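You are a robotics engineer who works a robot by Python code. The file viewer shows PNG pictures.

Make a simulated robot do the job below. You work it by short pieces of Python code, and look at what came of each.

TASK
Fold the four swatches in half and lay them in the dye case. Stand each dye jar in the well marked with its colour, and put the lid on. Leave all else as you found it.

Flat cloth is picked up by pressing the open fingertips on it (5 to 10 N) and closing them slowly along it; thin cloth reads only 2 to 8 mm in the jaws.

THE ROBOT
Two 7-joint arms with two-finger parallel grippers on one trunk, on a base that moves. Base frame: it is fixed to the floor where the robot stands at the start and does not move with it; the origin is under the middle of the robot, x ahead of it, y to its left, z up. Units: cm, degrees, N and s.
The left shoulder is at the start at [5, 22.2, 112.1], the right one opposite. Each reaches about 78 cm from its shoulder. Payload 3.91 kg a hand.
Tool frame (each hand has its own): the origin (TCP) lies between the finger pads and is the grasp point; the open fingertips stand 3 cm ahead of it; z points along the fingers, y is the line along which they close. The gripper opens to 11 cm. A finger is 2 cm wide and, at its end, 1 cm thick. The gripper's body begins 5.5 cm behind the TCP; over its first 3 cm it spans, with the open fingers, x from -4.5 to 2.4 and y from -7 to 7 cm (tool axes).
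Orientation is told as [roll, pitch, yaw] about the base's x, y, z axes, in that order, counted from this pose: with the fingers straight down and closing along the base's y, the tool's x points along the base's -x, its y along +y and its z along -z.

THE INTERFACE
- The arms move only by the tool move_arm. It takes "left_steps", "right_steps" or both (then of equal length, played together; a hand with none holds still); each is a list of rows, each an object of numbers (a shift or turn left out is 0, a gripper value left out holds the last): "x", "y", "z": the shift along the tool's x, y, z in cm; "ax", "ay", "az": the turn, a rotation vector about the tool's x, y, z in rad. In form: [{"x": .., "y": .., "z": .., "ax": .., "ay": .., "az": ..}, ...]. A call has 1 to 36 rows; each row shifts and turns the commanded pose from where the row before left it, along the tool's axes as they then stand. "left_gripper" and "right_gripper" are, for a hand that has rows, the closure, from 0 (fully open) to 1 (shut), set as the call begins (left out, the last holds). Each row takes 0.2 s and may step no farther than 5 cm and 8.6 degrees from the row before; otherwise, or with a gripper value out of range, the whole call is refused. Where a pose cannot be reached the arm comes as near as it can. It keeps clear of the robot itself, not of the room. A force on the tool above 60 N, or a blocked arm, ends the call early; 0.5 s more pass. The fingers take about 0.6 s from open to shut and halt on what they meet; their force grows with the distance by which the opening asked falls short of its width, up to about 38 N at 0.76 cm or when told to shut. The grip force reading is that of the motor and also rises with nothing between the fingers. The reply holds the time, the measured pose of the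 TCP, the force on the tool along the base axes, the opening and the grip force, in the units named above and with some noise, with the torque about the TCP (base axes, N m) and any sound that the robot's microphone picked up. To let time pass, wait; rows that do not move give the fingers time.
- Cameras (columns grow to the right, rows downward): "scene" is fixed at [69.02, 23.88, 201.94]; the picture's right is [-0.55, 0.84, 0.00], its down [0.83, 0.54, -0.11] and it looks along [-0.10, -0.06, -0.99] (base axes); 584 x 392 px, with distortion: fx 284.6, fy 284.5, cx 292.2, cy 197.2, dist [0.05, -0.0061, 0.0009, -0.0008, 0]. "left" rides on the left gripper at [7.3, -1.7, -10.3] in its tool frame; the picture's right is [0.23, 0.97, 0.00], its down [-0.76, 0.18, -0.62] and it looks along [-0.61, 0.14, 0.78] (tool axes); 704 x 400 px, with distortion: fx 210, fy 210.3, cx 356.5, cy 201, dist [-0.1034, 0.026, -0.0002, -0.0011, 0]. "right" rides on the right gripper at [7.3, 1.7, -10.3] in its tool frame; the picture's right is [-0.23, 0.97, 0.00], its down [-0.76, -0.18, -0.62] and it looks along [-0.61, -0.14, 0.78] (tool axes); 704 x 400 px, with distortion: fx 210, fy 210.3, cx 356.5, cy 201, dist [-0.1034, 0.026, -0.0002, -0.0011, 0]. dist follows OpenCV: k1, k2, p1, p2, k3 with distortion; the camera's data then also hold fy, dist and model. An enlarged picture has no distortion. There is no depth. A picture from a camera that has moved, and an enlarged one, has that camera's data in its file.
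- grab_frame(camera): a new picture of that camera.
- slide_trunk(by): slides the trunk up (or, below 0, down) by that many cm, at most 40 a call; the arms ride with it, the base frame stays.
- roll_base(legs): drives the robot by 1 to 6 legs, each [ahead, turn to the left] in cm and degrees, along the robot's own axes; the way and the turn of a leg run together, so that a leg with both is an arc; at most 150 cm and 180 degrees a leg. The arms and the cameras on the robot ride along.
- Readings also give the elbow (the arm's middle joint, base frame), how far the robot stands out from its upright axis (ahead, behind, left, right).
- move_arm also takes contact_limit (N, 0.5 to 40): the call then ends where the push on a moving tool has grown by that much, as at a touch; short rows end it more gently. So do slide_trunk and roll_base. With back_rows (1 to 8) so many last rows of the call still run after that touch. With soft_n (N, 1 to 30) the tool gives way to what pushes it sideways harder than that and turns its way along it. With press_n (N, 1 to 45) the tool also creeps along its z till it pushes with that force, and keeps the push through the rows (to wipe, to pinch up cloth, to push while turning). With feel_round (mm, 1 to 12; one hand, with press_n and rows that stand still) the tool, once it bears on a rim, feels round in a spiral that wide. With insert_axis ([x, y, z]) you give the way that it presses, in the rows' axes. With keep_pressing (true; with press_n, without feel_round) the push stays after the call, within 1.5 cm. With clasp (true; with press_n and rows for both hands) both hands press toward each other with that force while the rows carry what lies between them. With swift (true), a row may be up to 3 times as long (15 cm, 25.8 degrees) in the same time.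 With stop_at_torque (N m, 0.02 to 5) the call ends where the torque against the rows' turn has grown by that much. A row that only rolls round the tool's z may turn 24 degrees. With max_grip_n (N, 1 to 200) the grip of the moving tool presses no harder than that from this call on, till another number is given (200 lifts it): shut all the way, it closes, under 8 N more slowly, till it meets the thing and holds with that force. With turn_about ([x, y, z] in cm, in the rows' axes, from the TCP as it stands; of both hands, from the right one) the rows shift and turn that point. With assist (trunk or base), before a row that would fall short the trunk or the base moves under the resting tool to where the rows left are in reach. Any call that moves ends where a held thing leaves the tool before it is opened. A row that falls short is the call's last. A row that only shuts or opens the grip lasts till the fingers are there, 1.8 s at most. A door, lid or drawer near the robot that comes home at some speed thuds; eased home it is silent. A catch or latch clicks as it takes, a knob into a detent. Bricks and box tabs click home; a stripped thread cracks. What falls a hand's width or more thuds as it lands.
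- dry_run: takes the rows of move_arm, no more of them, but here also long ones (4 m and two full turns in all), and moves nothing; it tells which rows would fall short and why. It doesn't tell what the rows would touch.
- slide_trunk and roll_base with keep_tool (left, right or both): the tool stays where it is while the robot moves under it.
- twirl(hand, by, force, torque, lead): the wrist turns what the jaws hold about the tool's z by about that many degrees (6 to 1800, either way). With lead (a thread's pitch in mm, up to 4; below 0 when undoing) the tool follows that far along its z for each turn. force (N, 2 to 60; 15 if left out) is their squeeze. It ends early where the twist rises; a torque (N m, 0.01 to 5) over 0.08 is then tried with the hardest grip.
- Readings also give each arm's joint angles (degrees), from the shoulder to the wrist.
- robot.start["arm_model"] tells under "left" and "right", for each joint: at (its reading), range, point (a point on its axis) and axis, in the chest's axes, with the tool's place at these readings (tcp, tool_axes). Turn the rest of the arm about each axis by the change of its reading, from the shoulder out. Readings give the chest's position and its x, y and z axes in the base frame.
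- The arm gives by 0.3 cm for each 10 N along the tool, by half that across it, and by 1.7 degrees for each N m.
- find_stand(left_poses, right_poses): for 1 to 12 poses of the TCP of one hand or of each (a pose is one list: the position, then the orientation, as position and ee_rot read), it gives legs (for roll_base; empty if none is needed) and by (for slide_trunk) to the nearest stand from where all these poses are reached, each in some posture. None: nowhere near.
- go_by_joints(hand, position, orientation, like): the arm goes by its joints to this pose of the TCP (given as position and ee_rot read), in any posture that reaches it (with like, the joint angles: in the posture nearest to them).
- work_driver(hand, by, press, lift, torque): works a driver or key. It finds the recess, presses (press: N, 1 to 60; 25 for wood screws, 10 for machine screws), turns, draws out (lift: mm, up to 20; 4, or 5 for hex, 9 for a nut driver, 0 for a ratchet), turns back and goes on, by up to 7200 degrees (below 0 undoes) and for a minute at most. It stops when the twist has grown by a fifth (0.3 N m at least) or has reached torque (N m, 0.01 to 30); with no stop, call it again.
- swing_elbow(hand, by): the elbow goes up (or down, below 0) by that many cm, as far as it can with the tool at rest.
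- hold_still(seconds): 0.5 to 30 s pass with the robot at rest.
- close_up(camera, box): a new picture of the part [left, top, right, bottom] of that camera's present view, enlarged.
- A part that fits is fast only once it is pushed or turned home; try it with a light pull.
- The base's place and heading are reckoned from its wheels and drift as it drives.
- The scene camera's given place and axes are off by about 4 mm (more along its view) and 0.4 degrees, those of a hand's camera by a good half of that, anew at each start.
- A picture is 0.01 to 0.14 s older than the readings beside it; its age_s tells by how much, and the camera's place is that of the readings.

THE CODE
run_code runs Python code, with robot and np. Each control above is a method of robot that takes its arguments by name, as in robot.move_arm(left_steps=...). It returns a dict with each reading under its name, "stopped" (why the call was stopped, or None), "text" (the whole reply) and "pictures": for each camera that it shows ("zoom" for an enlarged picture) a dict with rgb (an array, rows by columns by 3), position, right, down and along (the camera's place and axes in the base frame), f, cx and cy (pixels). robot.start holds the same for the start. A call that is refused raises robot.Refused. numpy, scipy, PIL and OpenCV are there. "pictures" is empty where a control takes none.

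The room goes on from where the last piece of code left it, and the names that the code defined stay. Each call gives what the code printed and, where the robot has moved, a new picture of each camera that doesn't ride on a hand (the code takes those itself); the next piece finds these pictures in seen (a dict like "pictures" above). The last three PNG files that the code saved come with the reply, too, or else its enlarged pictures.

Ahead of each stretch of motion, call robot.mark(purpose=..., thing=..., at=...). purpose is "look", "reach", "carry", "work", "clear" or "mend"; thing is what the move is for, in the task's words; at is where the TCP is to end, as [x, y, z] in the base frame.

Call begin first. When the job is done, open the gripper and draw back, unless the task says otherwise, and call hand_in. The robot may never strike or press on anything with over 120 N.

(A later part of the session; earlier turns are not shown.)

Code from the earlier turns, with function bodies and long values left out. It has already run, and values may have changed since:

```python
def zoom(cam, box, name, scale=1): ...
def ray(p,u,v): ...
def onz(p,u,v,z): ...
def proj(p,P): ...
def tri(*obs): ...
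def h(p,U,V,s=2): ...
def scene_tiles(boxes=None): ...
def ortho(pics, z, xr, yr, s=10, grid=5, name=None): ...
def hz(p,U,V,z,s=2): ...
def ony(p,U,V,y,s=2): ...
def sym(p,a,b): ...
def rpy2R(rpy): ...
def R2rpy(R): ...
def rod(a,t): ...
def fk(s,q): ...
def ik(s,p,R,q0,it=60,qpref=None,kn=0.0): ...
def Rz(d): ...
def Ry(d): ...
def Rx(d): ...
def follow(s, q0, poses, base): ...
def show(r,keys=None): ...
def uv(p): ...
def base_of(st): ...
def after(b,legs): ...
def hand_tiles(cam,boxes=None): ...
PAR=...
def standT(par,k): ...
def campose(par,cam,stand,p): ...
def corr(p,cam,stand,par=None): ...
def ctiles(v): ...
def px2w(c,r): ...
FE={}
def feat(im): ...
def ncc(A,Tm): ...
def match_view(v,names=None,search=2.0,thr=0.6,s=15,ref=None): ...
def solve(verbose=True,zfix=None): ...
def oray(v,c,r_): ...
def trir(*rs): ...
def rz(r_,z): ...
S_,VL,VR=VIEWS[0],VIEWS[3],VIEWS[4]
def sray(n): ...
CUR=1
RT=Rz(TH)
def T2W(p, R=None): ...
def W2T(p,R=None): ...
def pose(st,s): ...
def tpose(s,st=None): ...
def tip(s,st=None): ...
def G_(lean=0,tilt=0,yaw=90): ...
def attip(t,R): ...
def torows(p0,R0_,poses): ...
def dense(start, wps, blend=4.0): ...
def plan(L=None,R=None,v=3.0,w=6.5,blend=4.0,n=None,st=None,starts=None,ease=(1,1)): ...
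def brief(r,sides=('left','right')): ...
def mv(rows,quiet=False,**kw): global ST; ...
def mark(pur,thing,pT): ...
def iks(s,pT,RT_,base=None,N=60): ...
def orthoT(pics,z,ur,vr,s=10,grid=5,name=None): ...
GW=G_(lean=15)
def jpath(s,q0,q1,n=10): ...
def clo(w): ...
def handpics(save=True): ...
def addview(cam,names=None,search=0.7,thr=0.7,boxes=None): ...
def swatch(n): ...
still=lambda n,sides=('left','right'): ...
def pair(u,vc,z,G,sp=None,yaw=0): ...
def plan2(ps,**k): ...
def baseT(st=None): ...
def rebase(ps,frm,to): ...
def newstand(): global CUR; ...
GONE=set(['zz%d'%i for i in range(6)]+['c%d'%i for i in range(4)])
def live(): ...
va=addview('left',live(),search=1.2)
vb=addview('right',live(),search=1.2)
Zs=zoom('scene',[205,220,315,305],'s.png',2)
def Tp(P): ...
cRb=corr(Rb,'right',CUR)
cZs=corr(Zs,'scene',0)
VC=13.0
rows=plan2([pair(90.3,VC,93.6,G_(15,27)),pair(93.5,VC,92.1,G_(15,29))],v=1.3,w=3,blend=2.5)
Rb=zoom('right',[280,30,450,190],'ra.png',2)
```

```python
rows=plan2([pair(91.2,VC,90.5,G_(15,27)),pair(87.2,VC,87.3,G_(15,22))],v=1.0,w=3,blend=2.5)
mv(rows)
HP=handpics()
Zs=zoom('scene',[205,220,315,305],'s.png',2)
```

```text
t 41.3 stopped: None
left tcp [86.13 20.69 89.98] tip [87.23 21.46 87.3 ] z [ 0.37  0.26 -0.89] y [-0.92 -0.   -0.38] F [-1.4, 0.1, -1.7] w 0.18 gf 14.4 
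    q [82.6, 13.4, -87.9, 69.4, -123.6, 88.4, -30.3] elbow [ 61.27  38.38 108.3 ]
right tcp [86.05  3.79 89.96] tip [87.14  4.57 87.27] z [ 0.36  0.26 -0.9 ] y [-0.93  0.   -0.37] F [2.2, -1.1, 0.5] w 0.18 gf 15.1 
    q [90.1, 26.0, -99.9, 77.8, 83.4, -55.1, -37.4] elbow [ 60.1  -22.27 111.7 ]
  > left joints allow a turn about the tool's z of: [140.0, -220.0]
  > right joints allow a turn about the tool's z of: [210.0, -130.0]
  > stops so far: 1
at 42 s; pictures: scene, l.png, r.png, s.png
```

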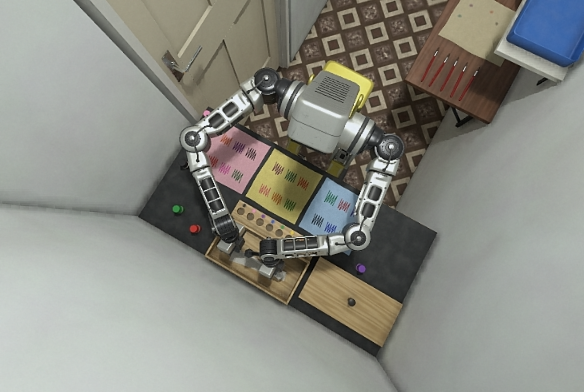

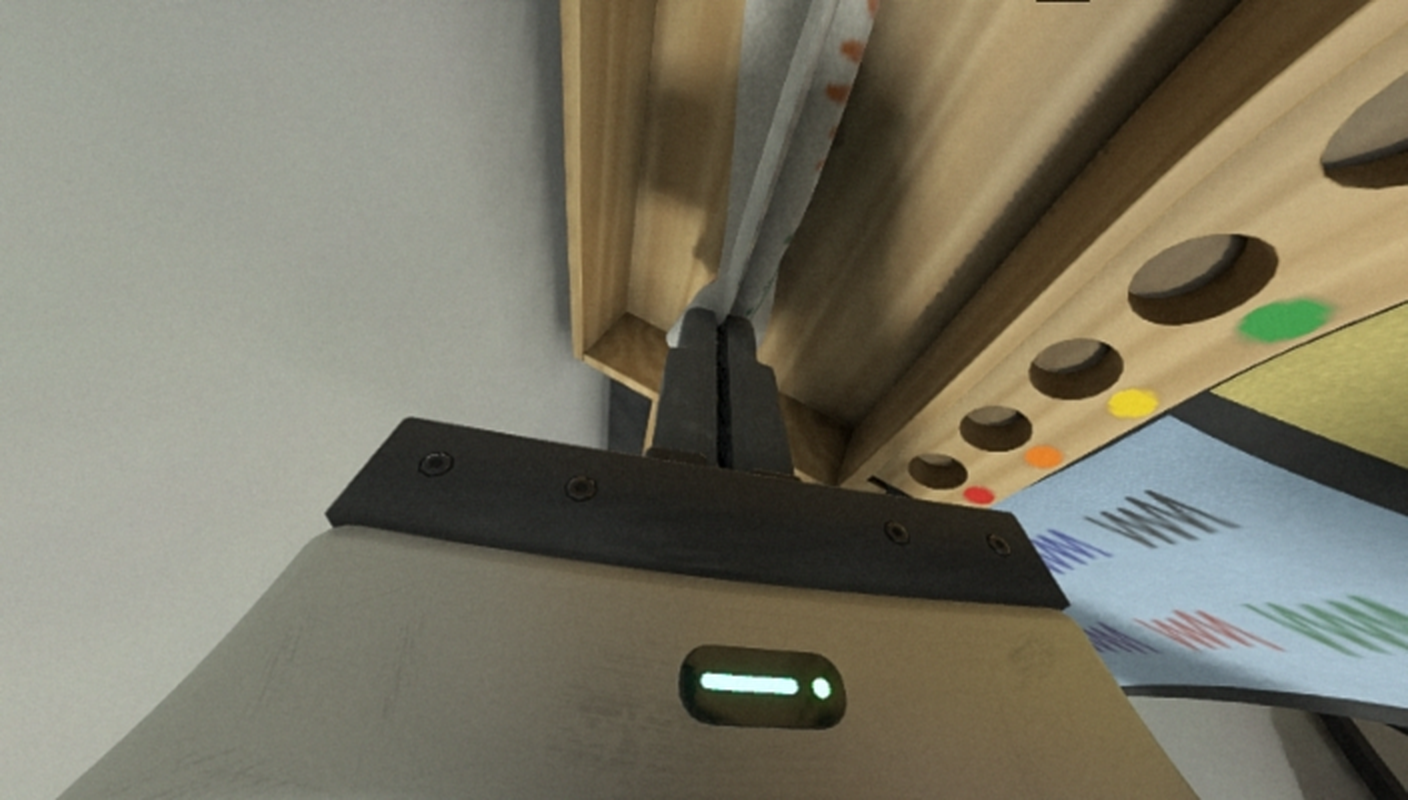

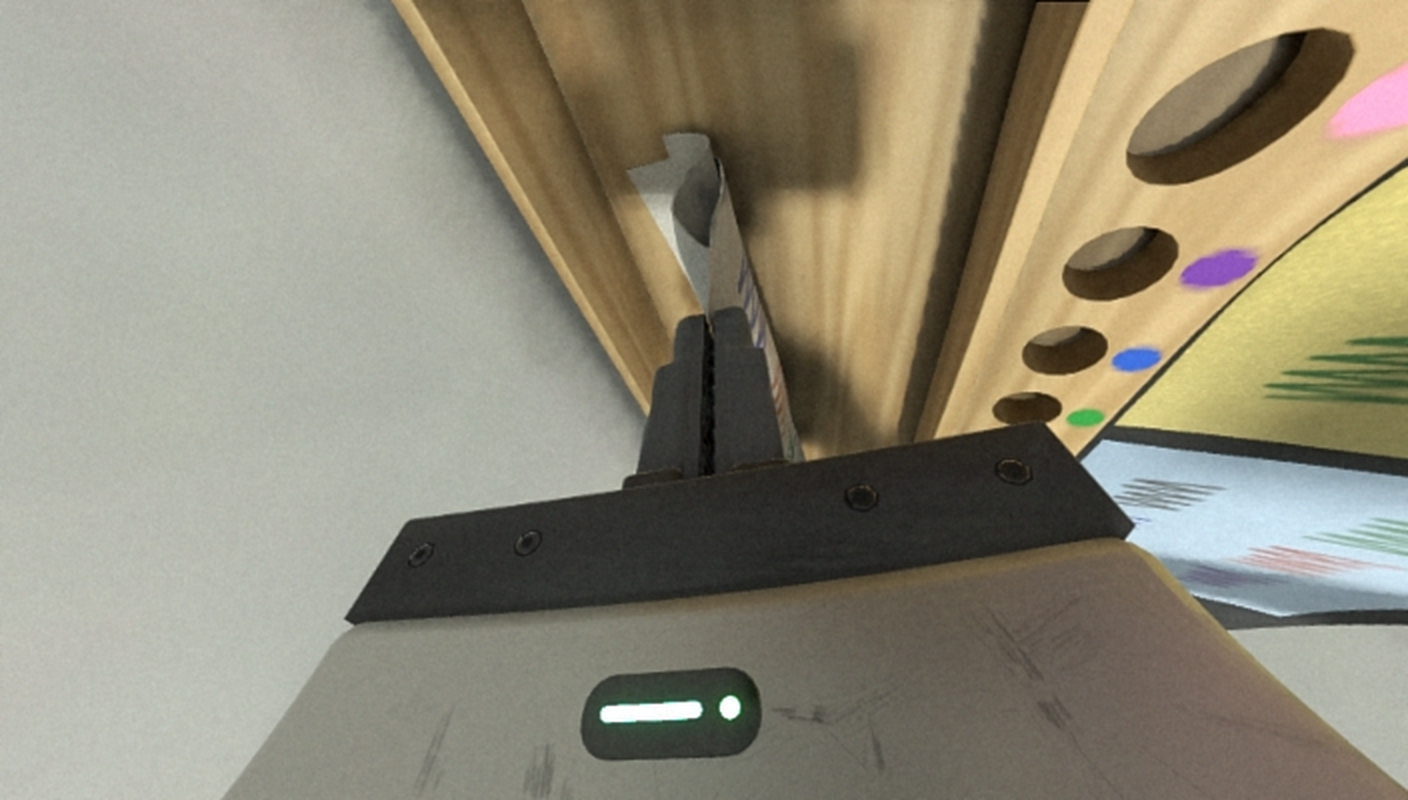

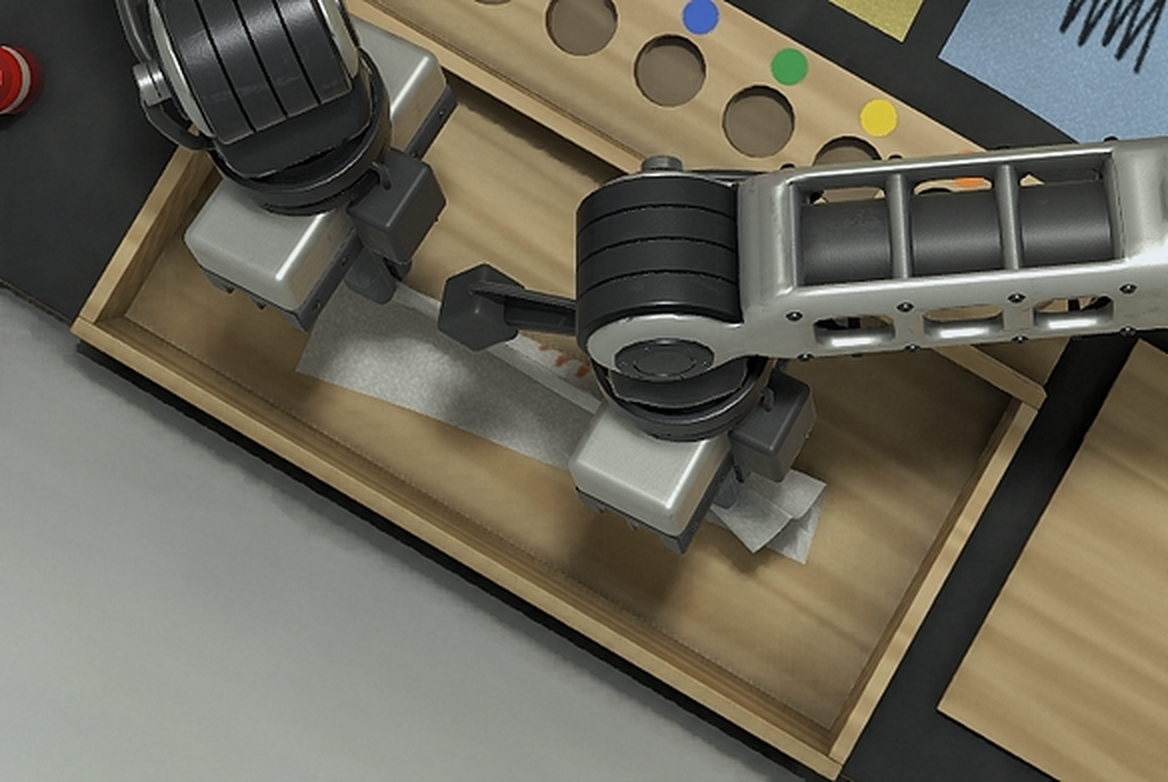

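```python
cR=corr(HP['right'],'right',CUR); cZs=corr(Zs,'scene',0)
print([Tp(onz(*h(cR,U,V),79.1)) for U,V in ((627,172),(663,137))])
print([Tp(onz(*h(cZs,U,V),79.1)) for U,V in ((297,371),(430,420),(565,468),(804,563),(826,485))])
```

```text
[array([94.11,  2.46, 79.1 ]), array([91.62,  1.05, 79.1 ])]
[array([94.11,  2.39, 79.1 ]), array([92.97,  8.82, 79.1 ]), array([91.75, 15.28, 79.1 ]), array([90.  , 26.88, 79.1 ]), array([86.49, 26.02, 79.1 ])]
at 42 s; pictures: none, as the robot has not moved
```

```python
rows=plan2([pair(83.6,VC,84.3,G_(15,9)),pair(81.0,VC,81.6,G_(15,-3)),pair(80.8,VC,80.2,G_(15,-6))],v=1.0,w=3.5,blend=[2.5,1])
print(len(rows['left_steps']),robot.dry_run(**rows)['text'])
mv(rows)
HP=handpics()
Zs=zoom('scene',[205,220,315,305],'s.png',2)
```

```text
11 every row is in reach
t 44.3 stopped: None
left tcp [81.05 20.64 83.08] tip [80.74 21.42 80.2 ] z [-0.11  0.26 -0.96] y [-0.99 -0.    0.11] F [-1.7, 0.0, -0.9] w 0.18 gf 14.5 
    q [76.7, 5.1, -86.7, 49.2, -108.0, 97.9, -46.8] elbow [ 61.19  34.08 105.2 ]
right tcp [81.15  3.8  83.07] tip [80.86  4.57 80.18] z [-0.1   0.25 -0.96] y [-0.99  0.    0.1 ] F [0.8, -0.7, -0.1] w 0.18 gf 15.1 
    q [82.0, 18.4, -97.6, 59.9, 103.9, -72.2, -50.7] elbow [ 61.05 -18.53 107.7 ]
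  > left joints allow a turn about the tool's z of: [120.0, -230.0]
  > right joints allow a turn about the tool's z of: [230.0, -120.0]
  > stops so far: 1
at 44 s; pictures: scene, l.png, r.png, s.png
```

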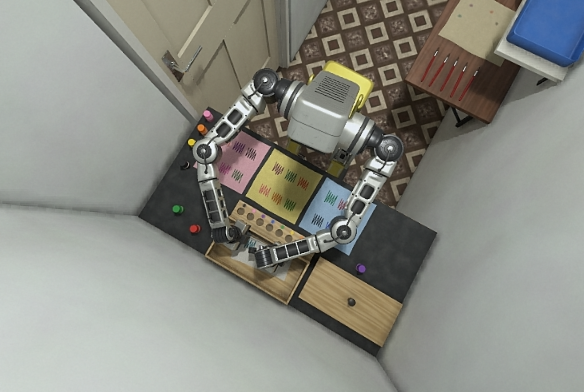

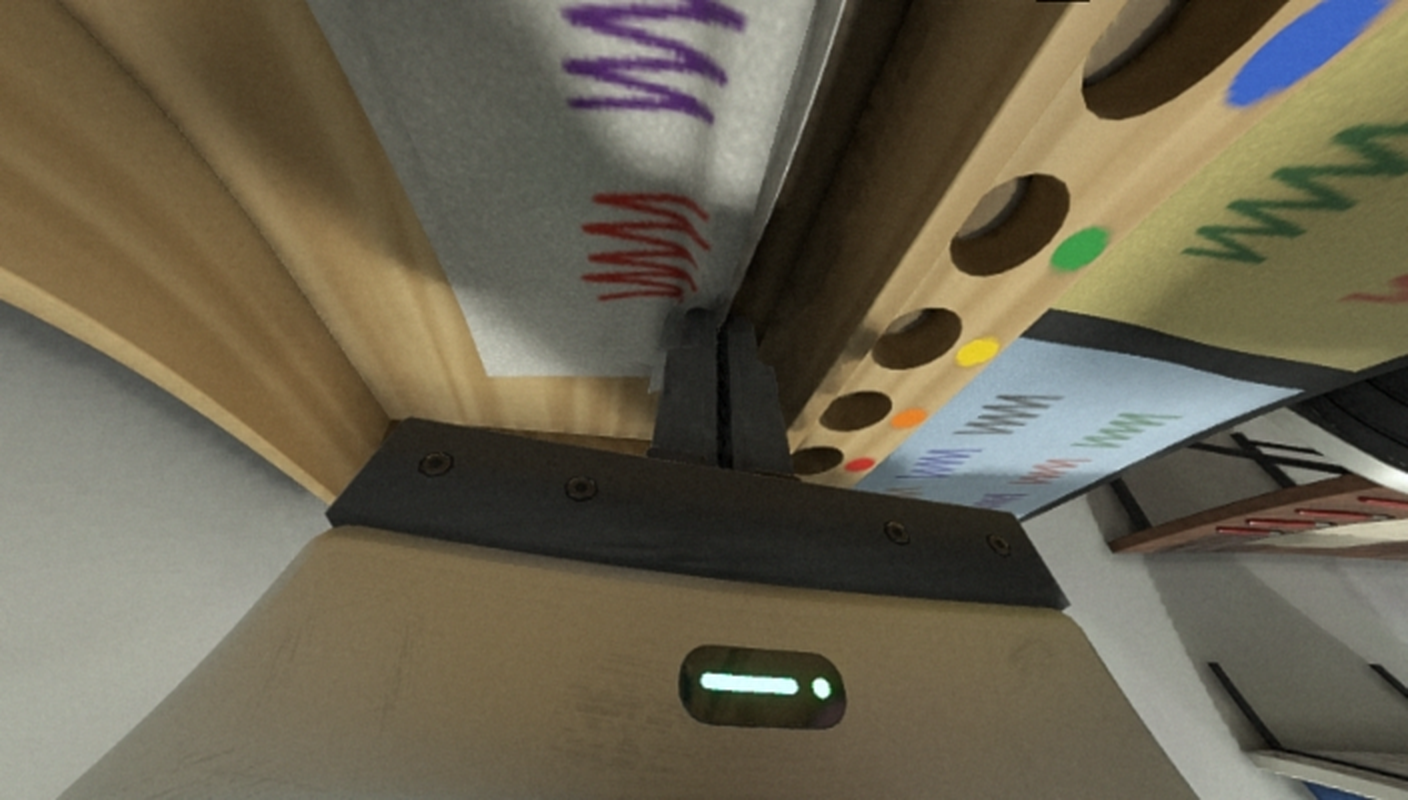

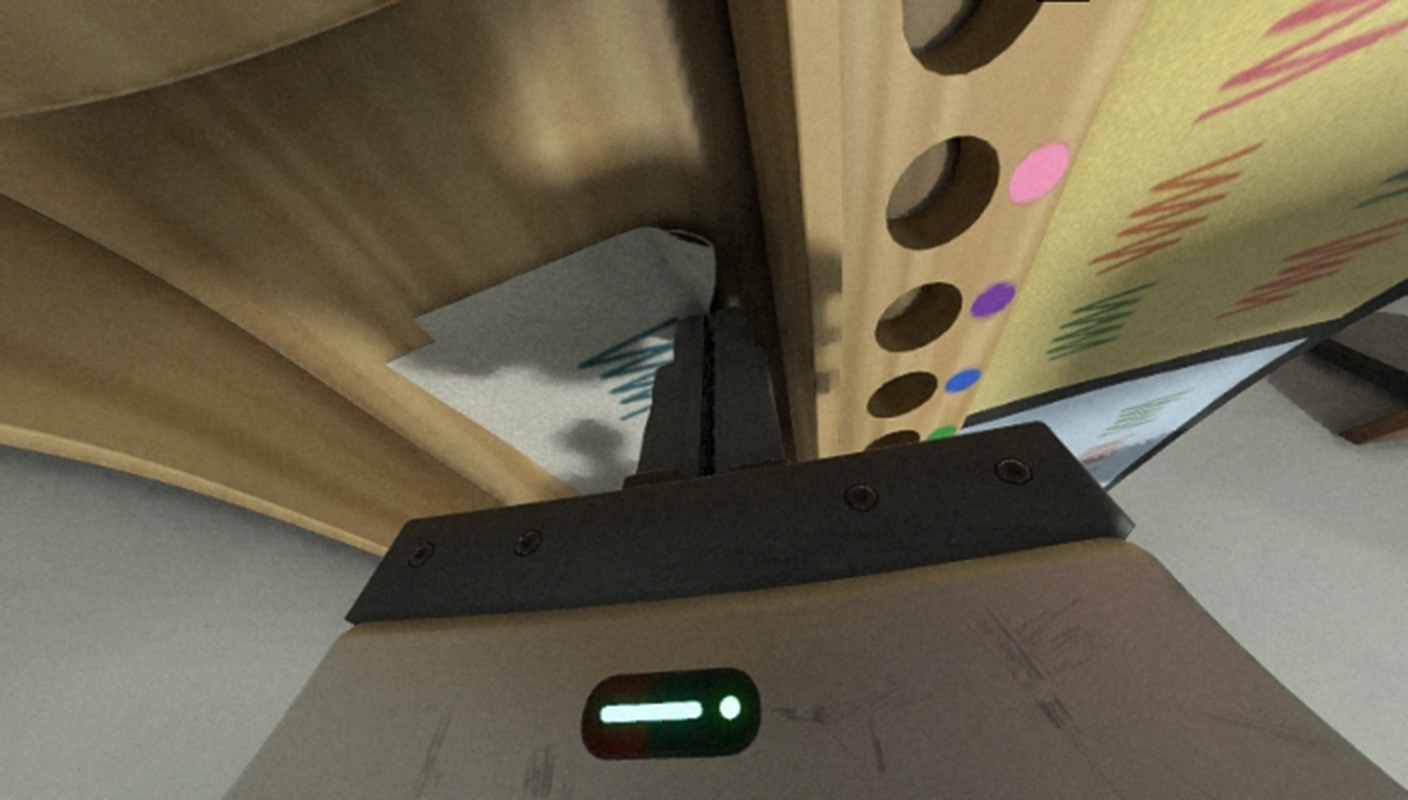

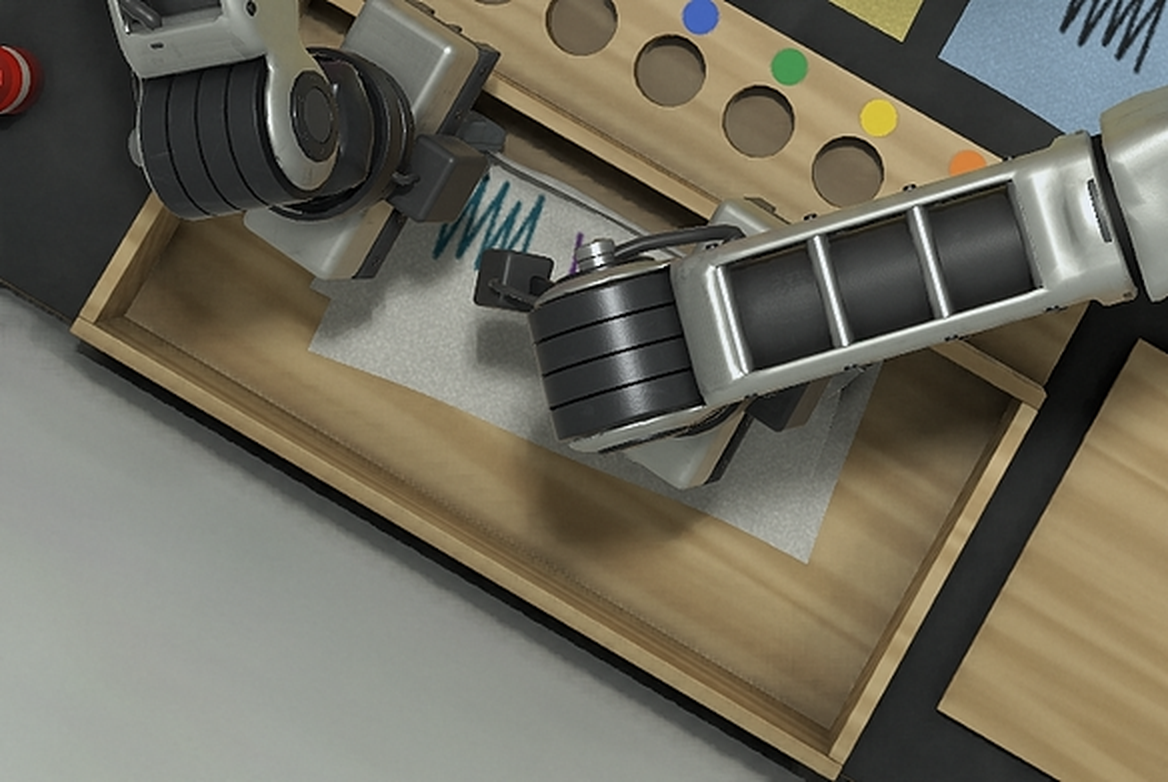

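```python
def withstill(rows,n0=0,n1=0): return {k:[{'x':0}]*n0+v+[{'x':0}]*n1 for k,v in rows.items()}
mark('clear','white swatch',pair(80.5,VC,88,GW)[0][0])
rows=plan2([pair(80.9,VC,85.2,G_(15,-4)),pair(79.5,VC+0.8,88.5,G_(15,0))],v=2.0,blend=1.5)
mv(withstill(rows,2),left_gripper=clo(1.3),right_gripper=clo(1.3))
HP=handpics()
Zs=zoom('scene',[205,220,315,305],'s.png',2)
```

```text
t 46.8 stopped: None
left tcp [79.53 21.61 91.37] tip [79.52 22.37 88.47] z [-0.    0.25 -0.97] y [-1.  0.  0.] F [-1.2, -1.2, -1.7] w 1.29 gf 0.1 
    q [85.0, 14.9, -86.3, 70.1, -103.9, 102.6, -36.3] elbow [ 61.22  39.09 109.6 ]
right tcp [79.49  4.46 91.37] tip [79.49  5.23 88.47] z [-0.    0.26 -0.97] y [-1.  0.  0.] F [1.9, -1.4, -0.7] w 1.29 gf 0.1 
    q [91.2, 25.0, -96.4, 76.9, 101.9, -72.9, -39.6] elbow [ 60.33 -21.79 112.4 ]
  > left joints allow a turn about the tool's z of: [130.0, -210.0]
  > right joints allow a turn about the tool's z of: [230.0, -130.0]
  > stops so far: 1
at 47 s; pictures: scene, l.png, r.png, s.png
```

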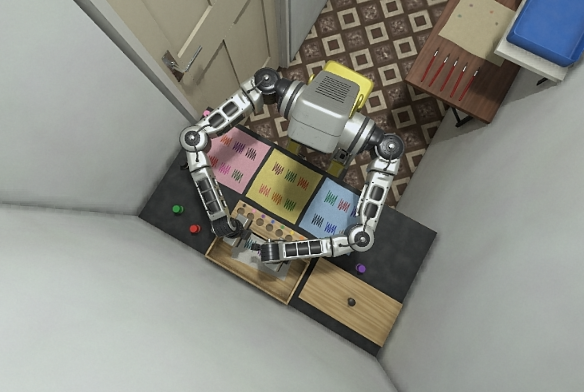

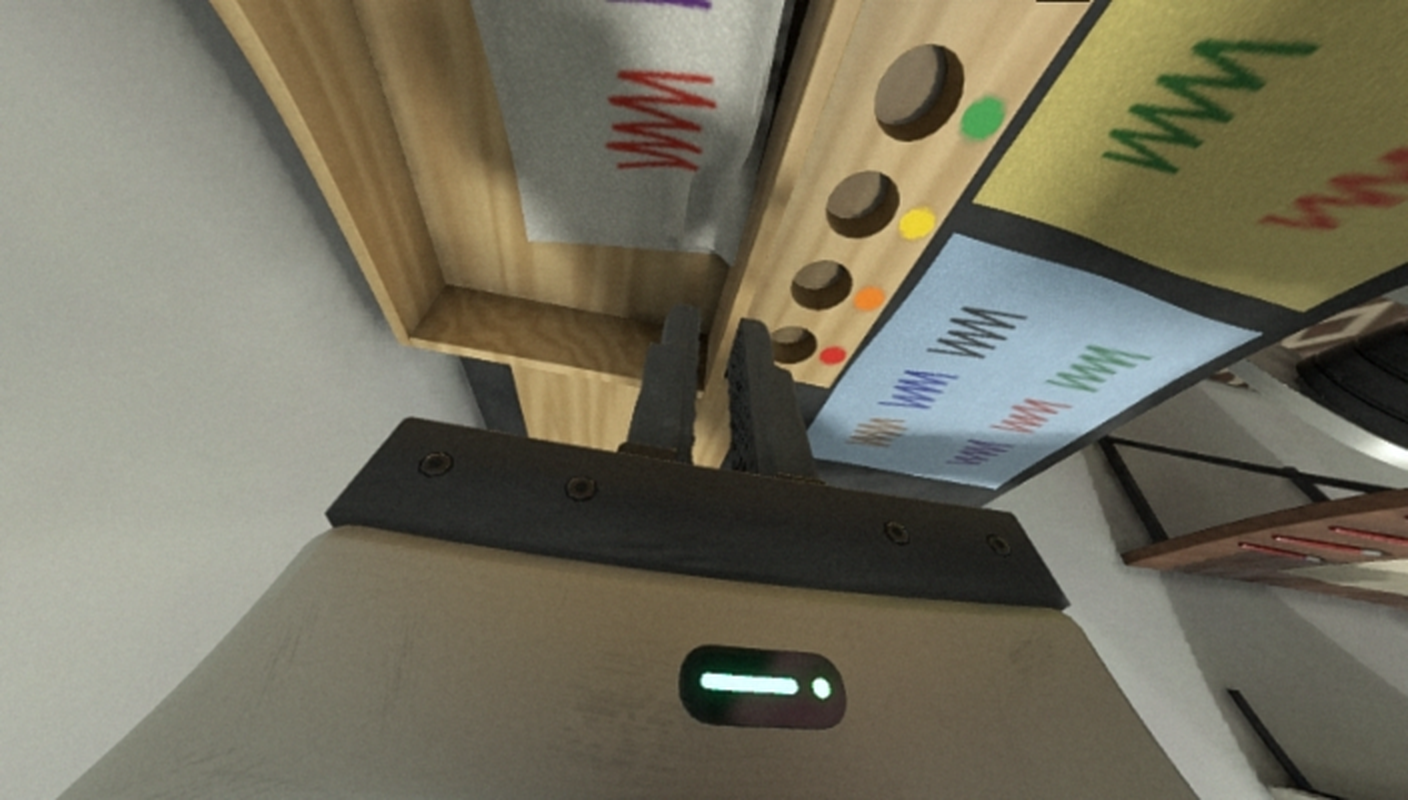

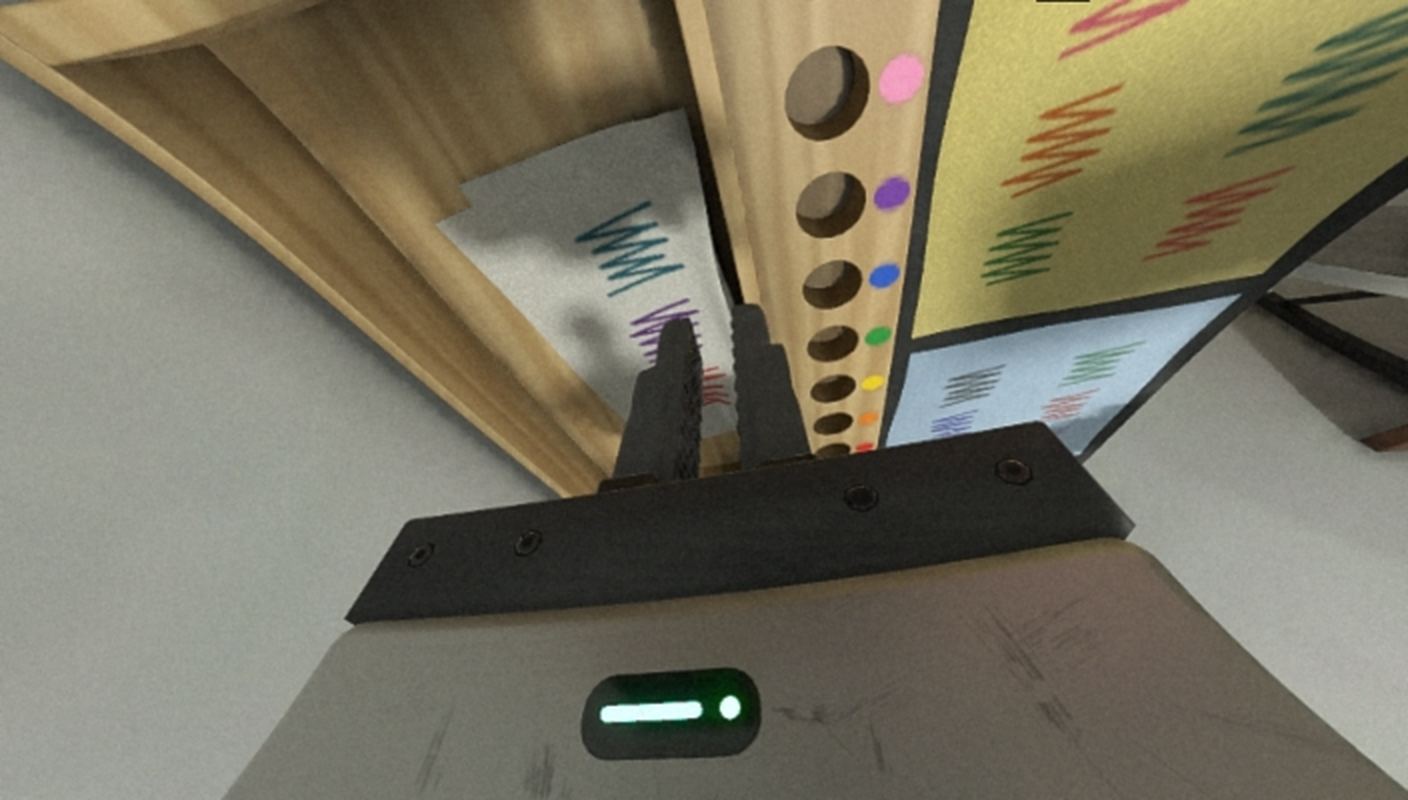

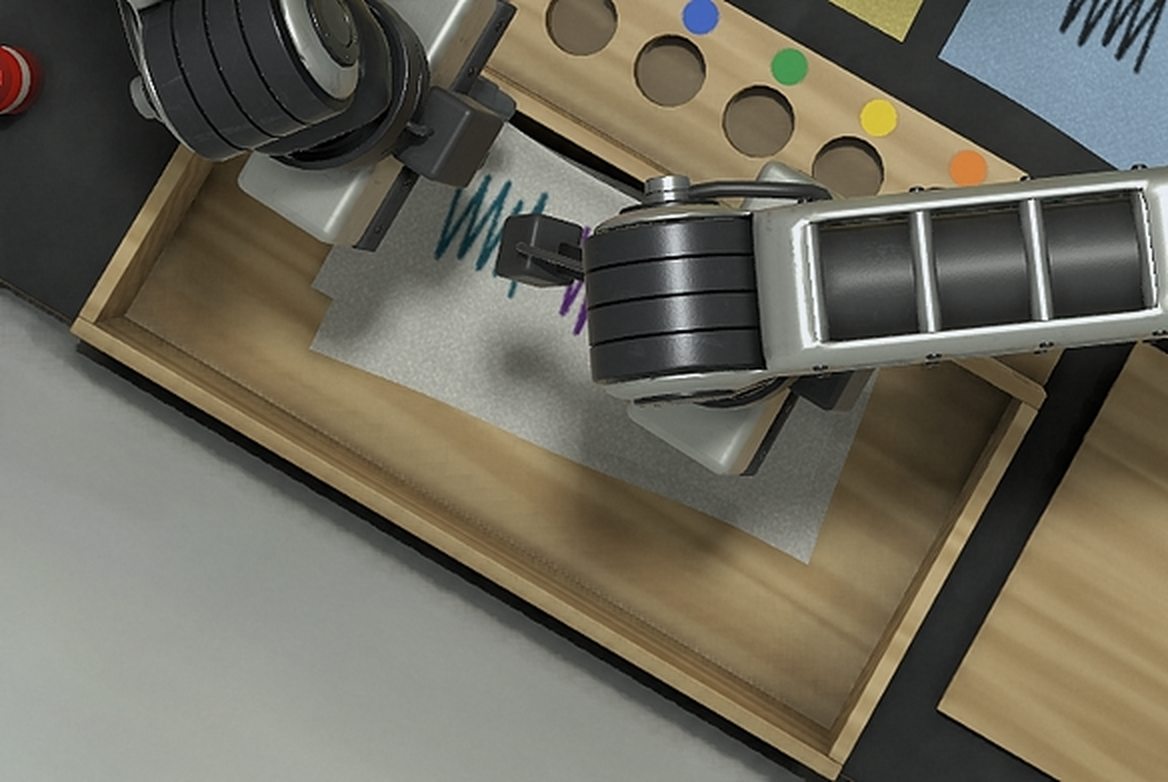

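```python
cb=swatch('blue'); print(cb)
GB=G_(12,0); SP=16.9
mark('reach','blue swatch',pair(cb[0],cb[1],78.4,GB)[0][0])
rows=plan2([pair(cb[0]+3,cb[1]-3,86.5,GB),pair(cb[0],cb[1]-0.15,79.0,GB)],v=3.2,blend=5)
t=robot.dry_run(**rows)['text']; print(len(rows['left_steps']),t)
if t.startswith('every'):
    mv(rows,left_gripper=clo(4.6),right_gripper=clo(4.6))
    mark('work','blue swatch',pair(cb[0],cb[1],78.4,GB)[0][0])
    mv(still(4),press_n=7,keep_pressing=True)
    mv(still(8),press_n=7,left_gripper=1,right_gripper=1,max_grip_n=7.5)
    HP=handpics()
    Zs=zoom('scene',[205,220,315,305],'s.png',2)
```

```text
[54.74 33.48]
14 every row is in reach
t 50.1 stopped: None
left tcp [54.68 41.17 81.93] tip [54.69 41.8  79.  ] z [ 0.    0.21 -0.98] y [-1.  0. -0.] F [-0.7, -1.0, -0.6] w 4.59 gf 0.0 
    q [70.1, 74.3, -98.0, 136.0, -119.1, 86.6, -24.4] elbow [ 41.24  61.44 108.5 ]
right tcp [54.63 24.26 81.96] tip [54.63 24.91 79.03] z [ 0.    0.22 -0.98] y [-1. -0. -0.] F [1.3, -0.8, 0.1] w 4.59 gf 0.1 
    q [85.4, -5.1, -108.6, 101.6, 76.7, -61.5, 20.8] elbow [ 61.73  -6.55 109.1 ]
  > left joints allow a turn about the tool's z of: [150.0, -200.0]
  > right joints allow a turn about the tool's z of: [180.0, -190.0]
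  > stops so far: 1
t 51.1 stopped: None
left tcp [54.72 41.32 81.24] tip [54.73 41.96 78.31] z [ 0.    0.21 -0.98] y [-1.  0. -0.] F [-1.3, -0.5, 4.8] w 4.59 gf 0.4 
    q [69.2, 74.1, -98.5, 135.1, -120.3, 85.6, -24.6] elbow [ 41.24  61.34 108.3 ]
right tcp [54.67 24.4  81.32] tip [54.68 25.06 78.39] z [ 0.    0.22 -0.98] y [-1. -0. -0.] F [1.7, -1.7, 6.4] w 4.59 gf 0.0 
    q [84.5, -5.4, -109.2, 100.7, 76.0, -60.9, 20.5] elbow [ 61.65  -6.34 108.6 ]
  > left joints allow a turn about the tool's z of: [150.0, -200.0]
  > right joints allow a turn about the tool's z of: [180.0, -190.0]
  > stops so far: 1
t 56.1 stopped: None
left tcp [54.7  41.33 81.23] tip [54.72 41.96 78.3 ] z [ 0.01  0.21 -0.98] y [-1.    0.   -0.01] F [-2.5, -1.8, 9.9] w 0.24 gf 5.4 
    q [68.9, 74.4, -98.3, 135.3, -120.6, 85.3, -24.6] elbow [ 41.15  61.45 108.3 ]
right tcp [54.67 24.49 81.32] tip [54.68 25.15 78.39] z [ 0.    0.22 -0.98] y [-1.   -0.   -0.01] F [1.2, 0.4, 5.3] w 0.21 gf 8.4 
    q [84.3, -5.6, -109.0, 100.4, 76.0, -61.2, 20.3] elbow [ 61.55  -6.23 108.6 ]
  > left joints allow a turn about the tool's z of: [150.0, -200.0]
  > right joints allow a turn about the tool's z of: [180.0, -190.0]
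  > stops so far: 1
at 56 s; pictures: scene, l.png, r.png, s.png
```

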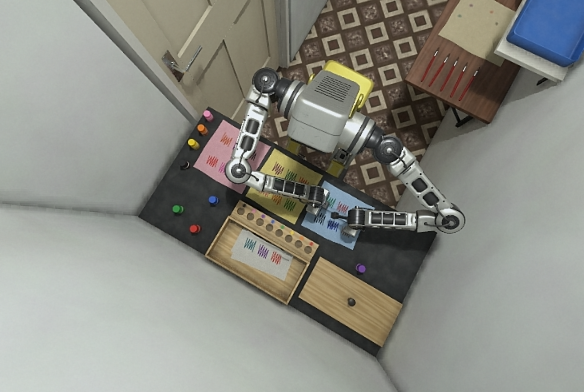

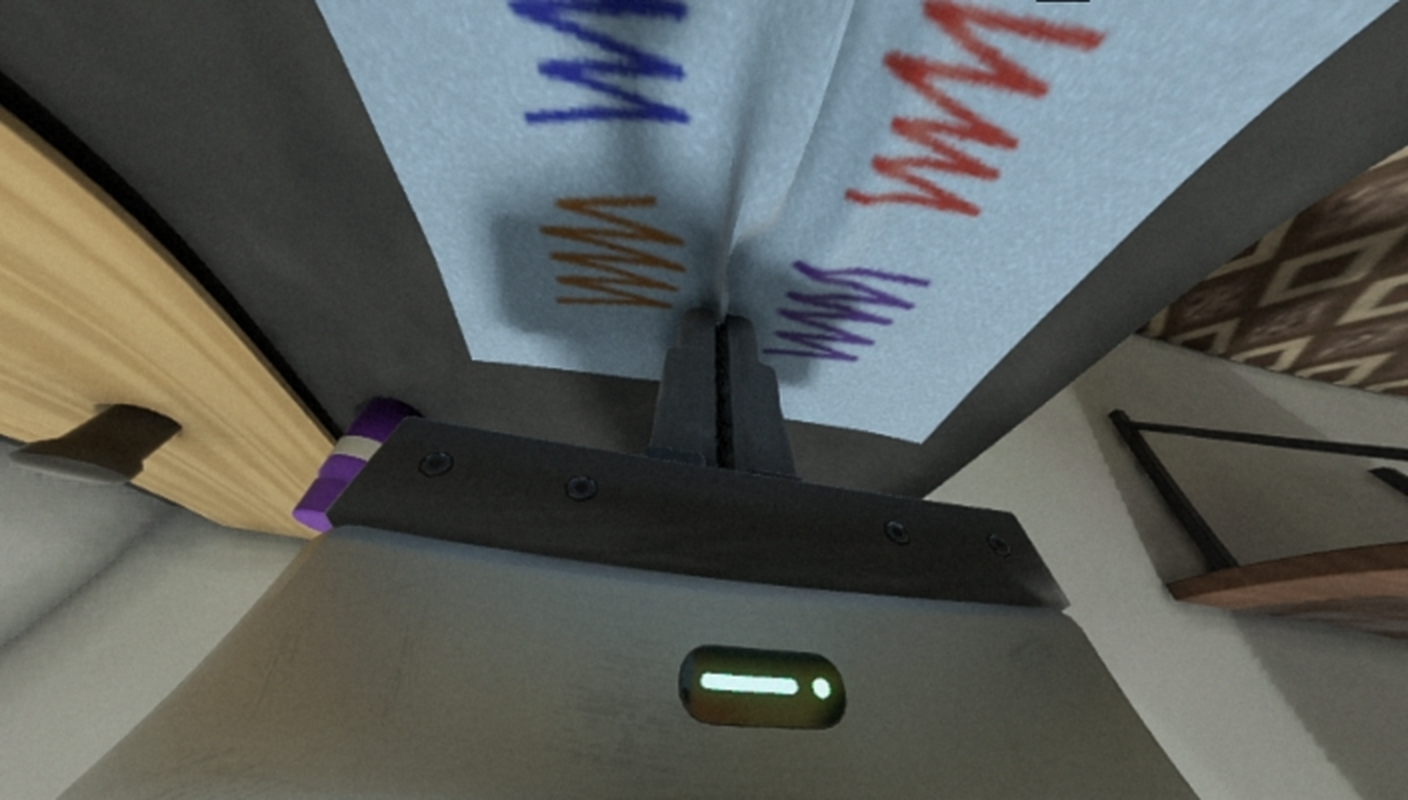

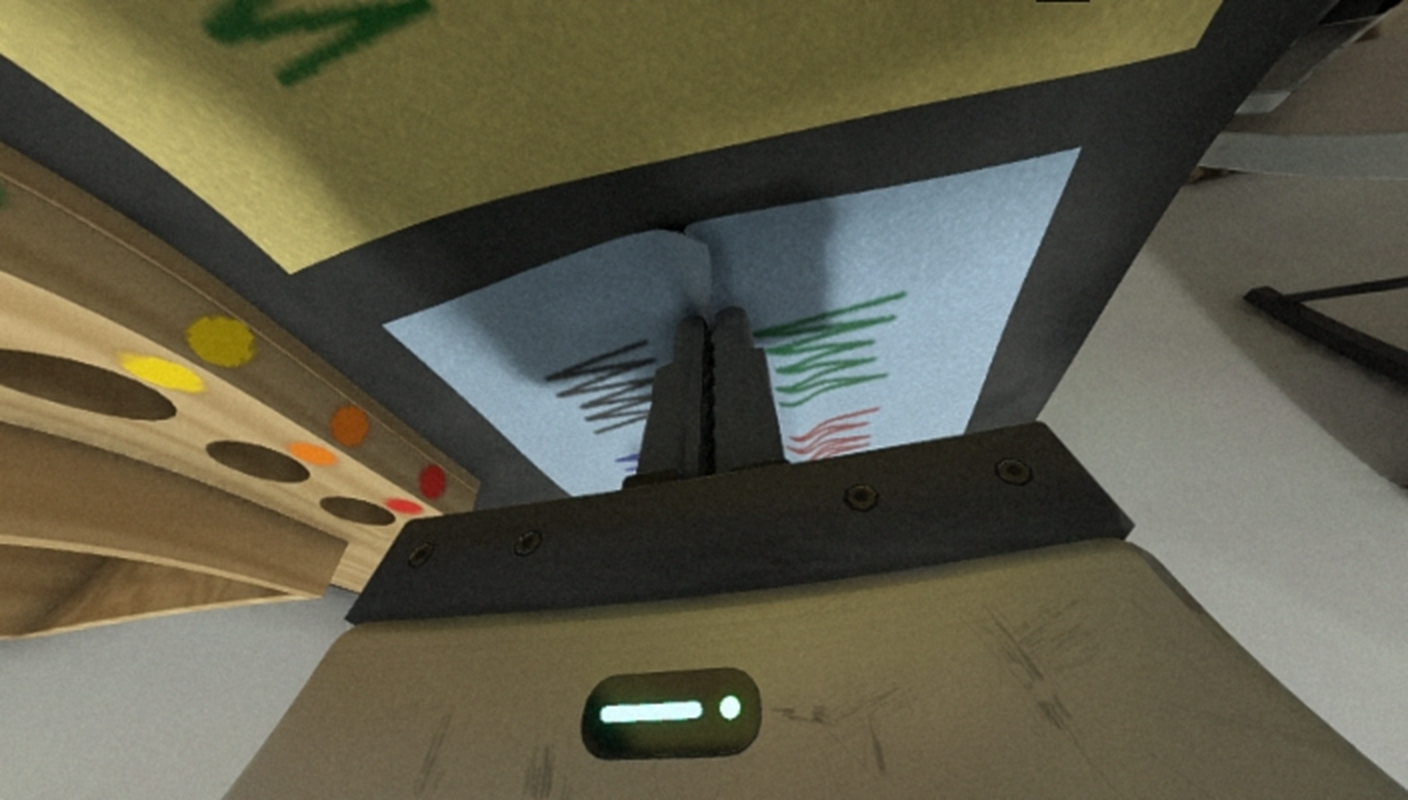

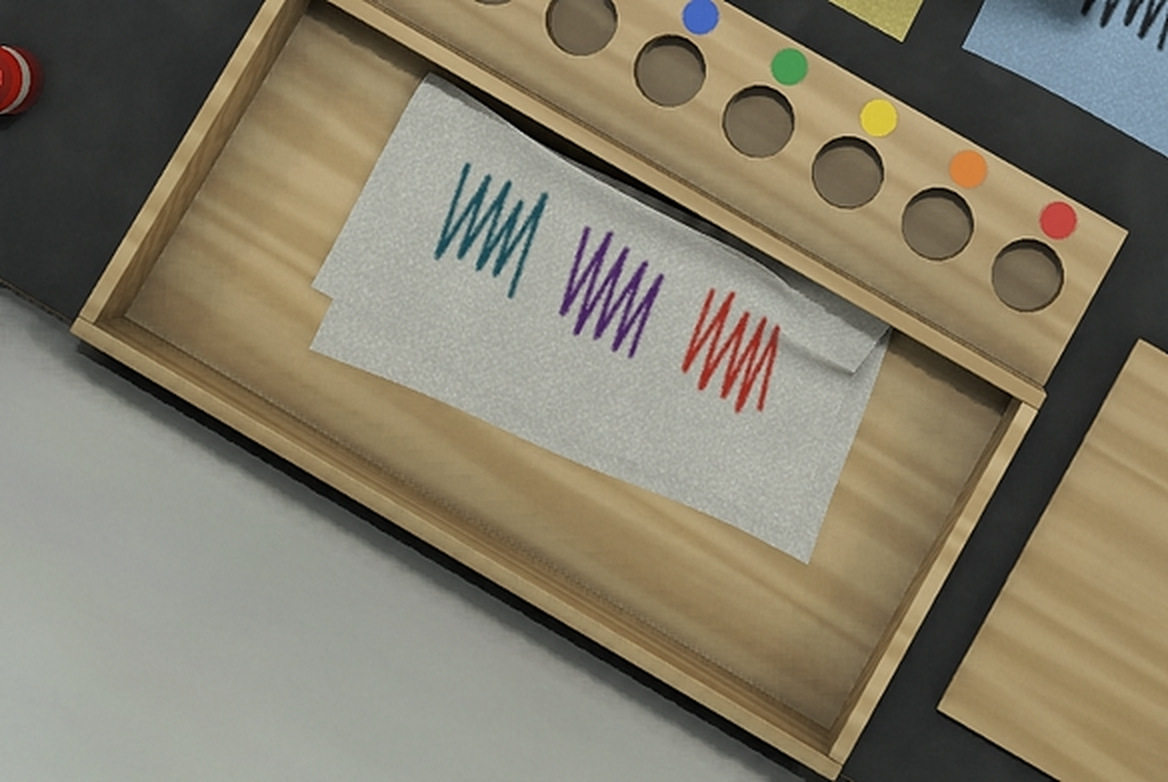

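```python
def caseview(name='oc.png',z=79.2):
    ts=[corr(robot.close_up(camera='scene',box=b)['pictures']['zoom'],'scene',0) for b in ([200,205,297,270],[225,240,322,305],[235,200,332,265],[200,235,297,300])]
    return orthoT(ts,z,(68,99),(-9,35),s=30,grid=2,name=name)
_=caseview()
cL=corr(HP['left'],'left',CUR); cR=corr(HP['right'],'right',CUR)
print('left end corners',uv(onz(*h(cL,472,359),78.25)),uv(onz(*h(cL,921,443),78.25)))
print('right end corners',uv(onz(*h(cR,383,325),78.25)),uv(onz(*h(cR,1081,147),78.25)))
```

```text
left end corners [64.39 46.11] [43.64 46.07]
right end corners [65.94 21.73] [43.67 21.07]
at 56 s; pictures: oc.png
```

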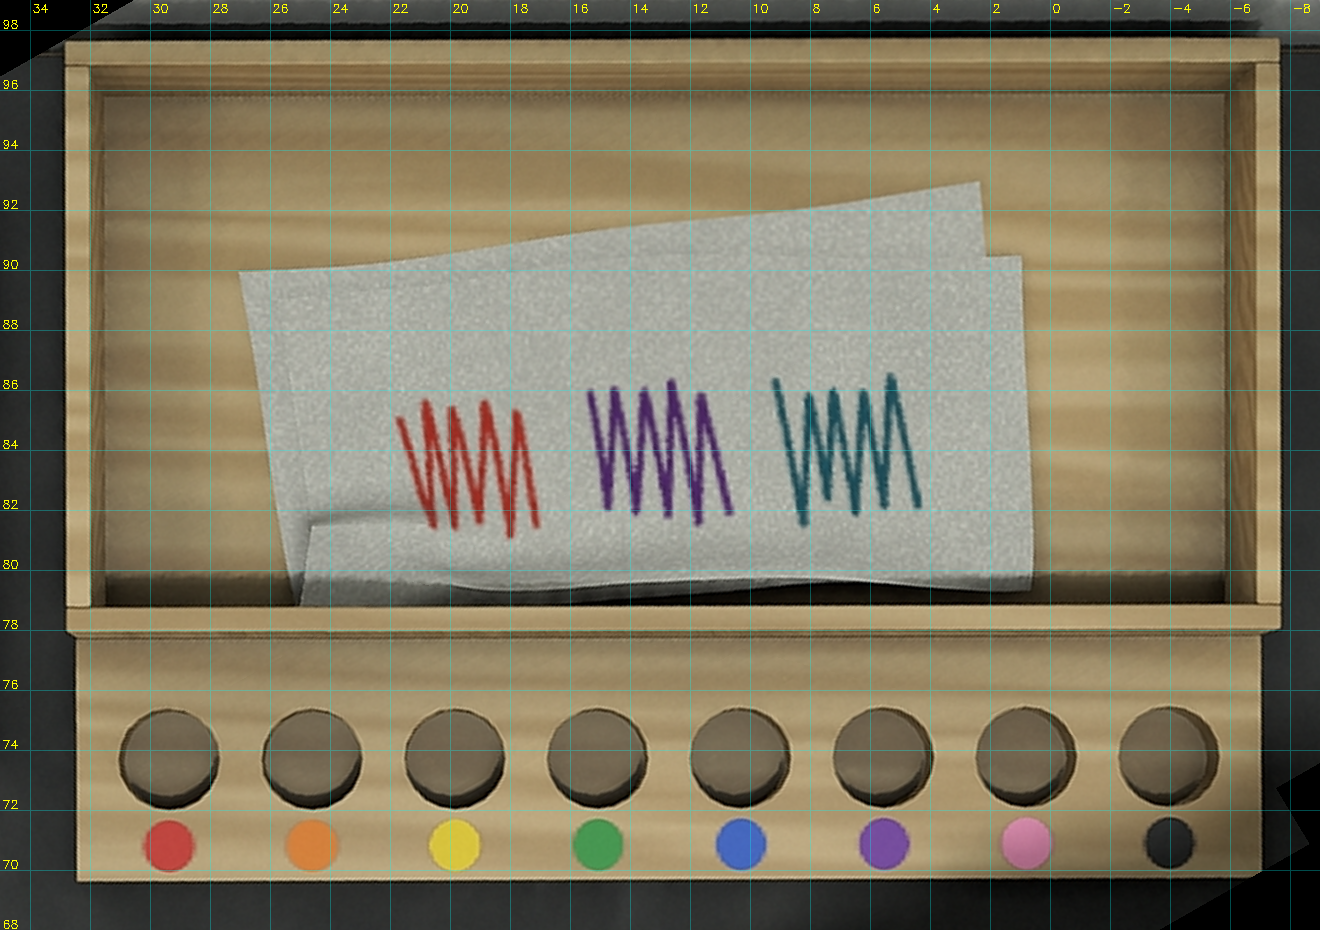

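```python
GONE|=set(['zz%d'%i for i in range(6,12)]+['c%d'%i for i in range(4,8)])
mark('work','blue swatch',pair(cb[0],cb[1],92,GB)[0][0])
rows=plan2([pair(cb[0],cb[1]+0.05,92,GB)],v=1.8)
mv(rows,max_grip_n=15)
HP=handpics()
VC=12.5
rows=plan2([pair(64,27,99,G_(12,5)),pair(86,VC+0.5,99,G_(12,22)),pair(90.3,VC,93.4,G_(12,27)),pair(93.6,VC,91.5,G_(12,29))],v=2.2,w=3,blend=[6,5,2.5])
print(len(rows['left_steps']),robot.dry_run(**rows)['text'])
```

```text
t 58.6 stopped: None
left tcp [54.83 41.45 94.53] tip [54.82 42.08 91.6 ] z [-0.01  0.21 -0.98] y [-1.   -0.    0.01] F [-1.8, -2.4, -1.5] w 0.21 gf 15.8 
    q [84.9, 78.5, -82.0, 141.3, -93.8, 103.5, -28.4] elbow [ 39.88  62.03 111.7 ]
right tcp [54.77 24.56 94.6 ] tip [54.76 25.16 91.66] z [-0.    0.2  -0.98] y [-1.  0.  0.] F [0.5, 0.7, -0.3] w 0.18 gf 15.8 
    q [97.2, -3.7, -93.3, 104.4, 92.4, -73.7, 18.9] elbow [ 61.69  -7.14 115.7 ]
  > left joints allow a turn about the tool's z of: [140.0, -200.0]
  > right joints allow a turn about the tool's z of: [150.0, -190.0]
  > stops so far: 1
25 every row is in reach
at 60 s; pictures: scene, l.png, r.png
```

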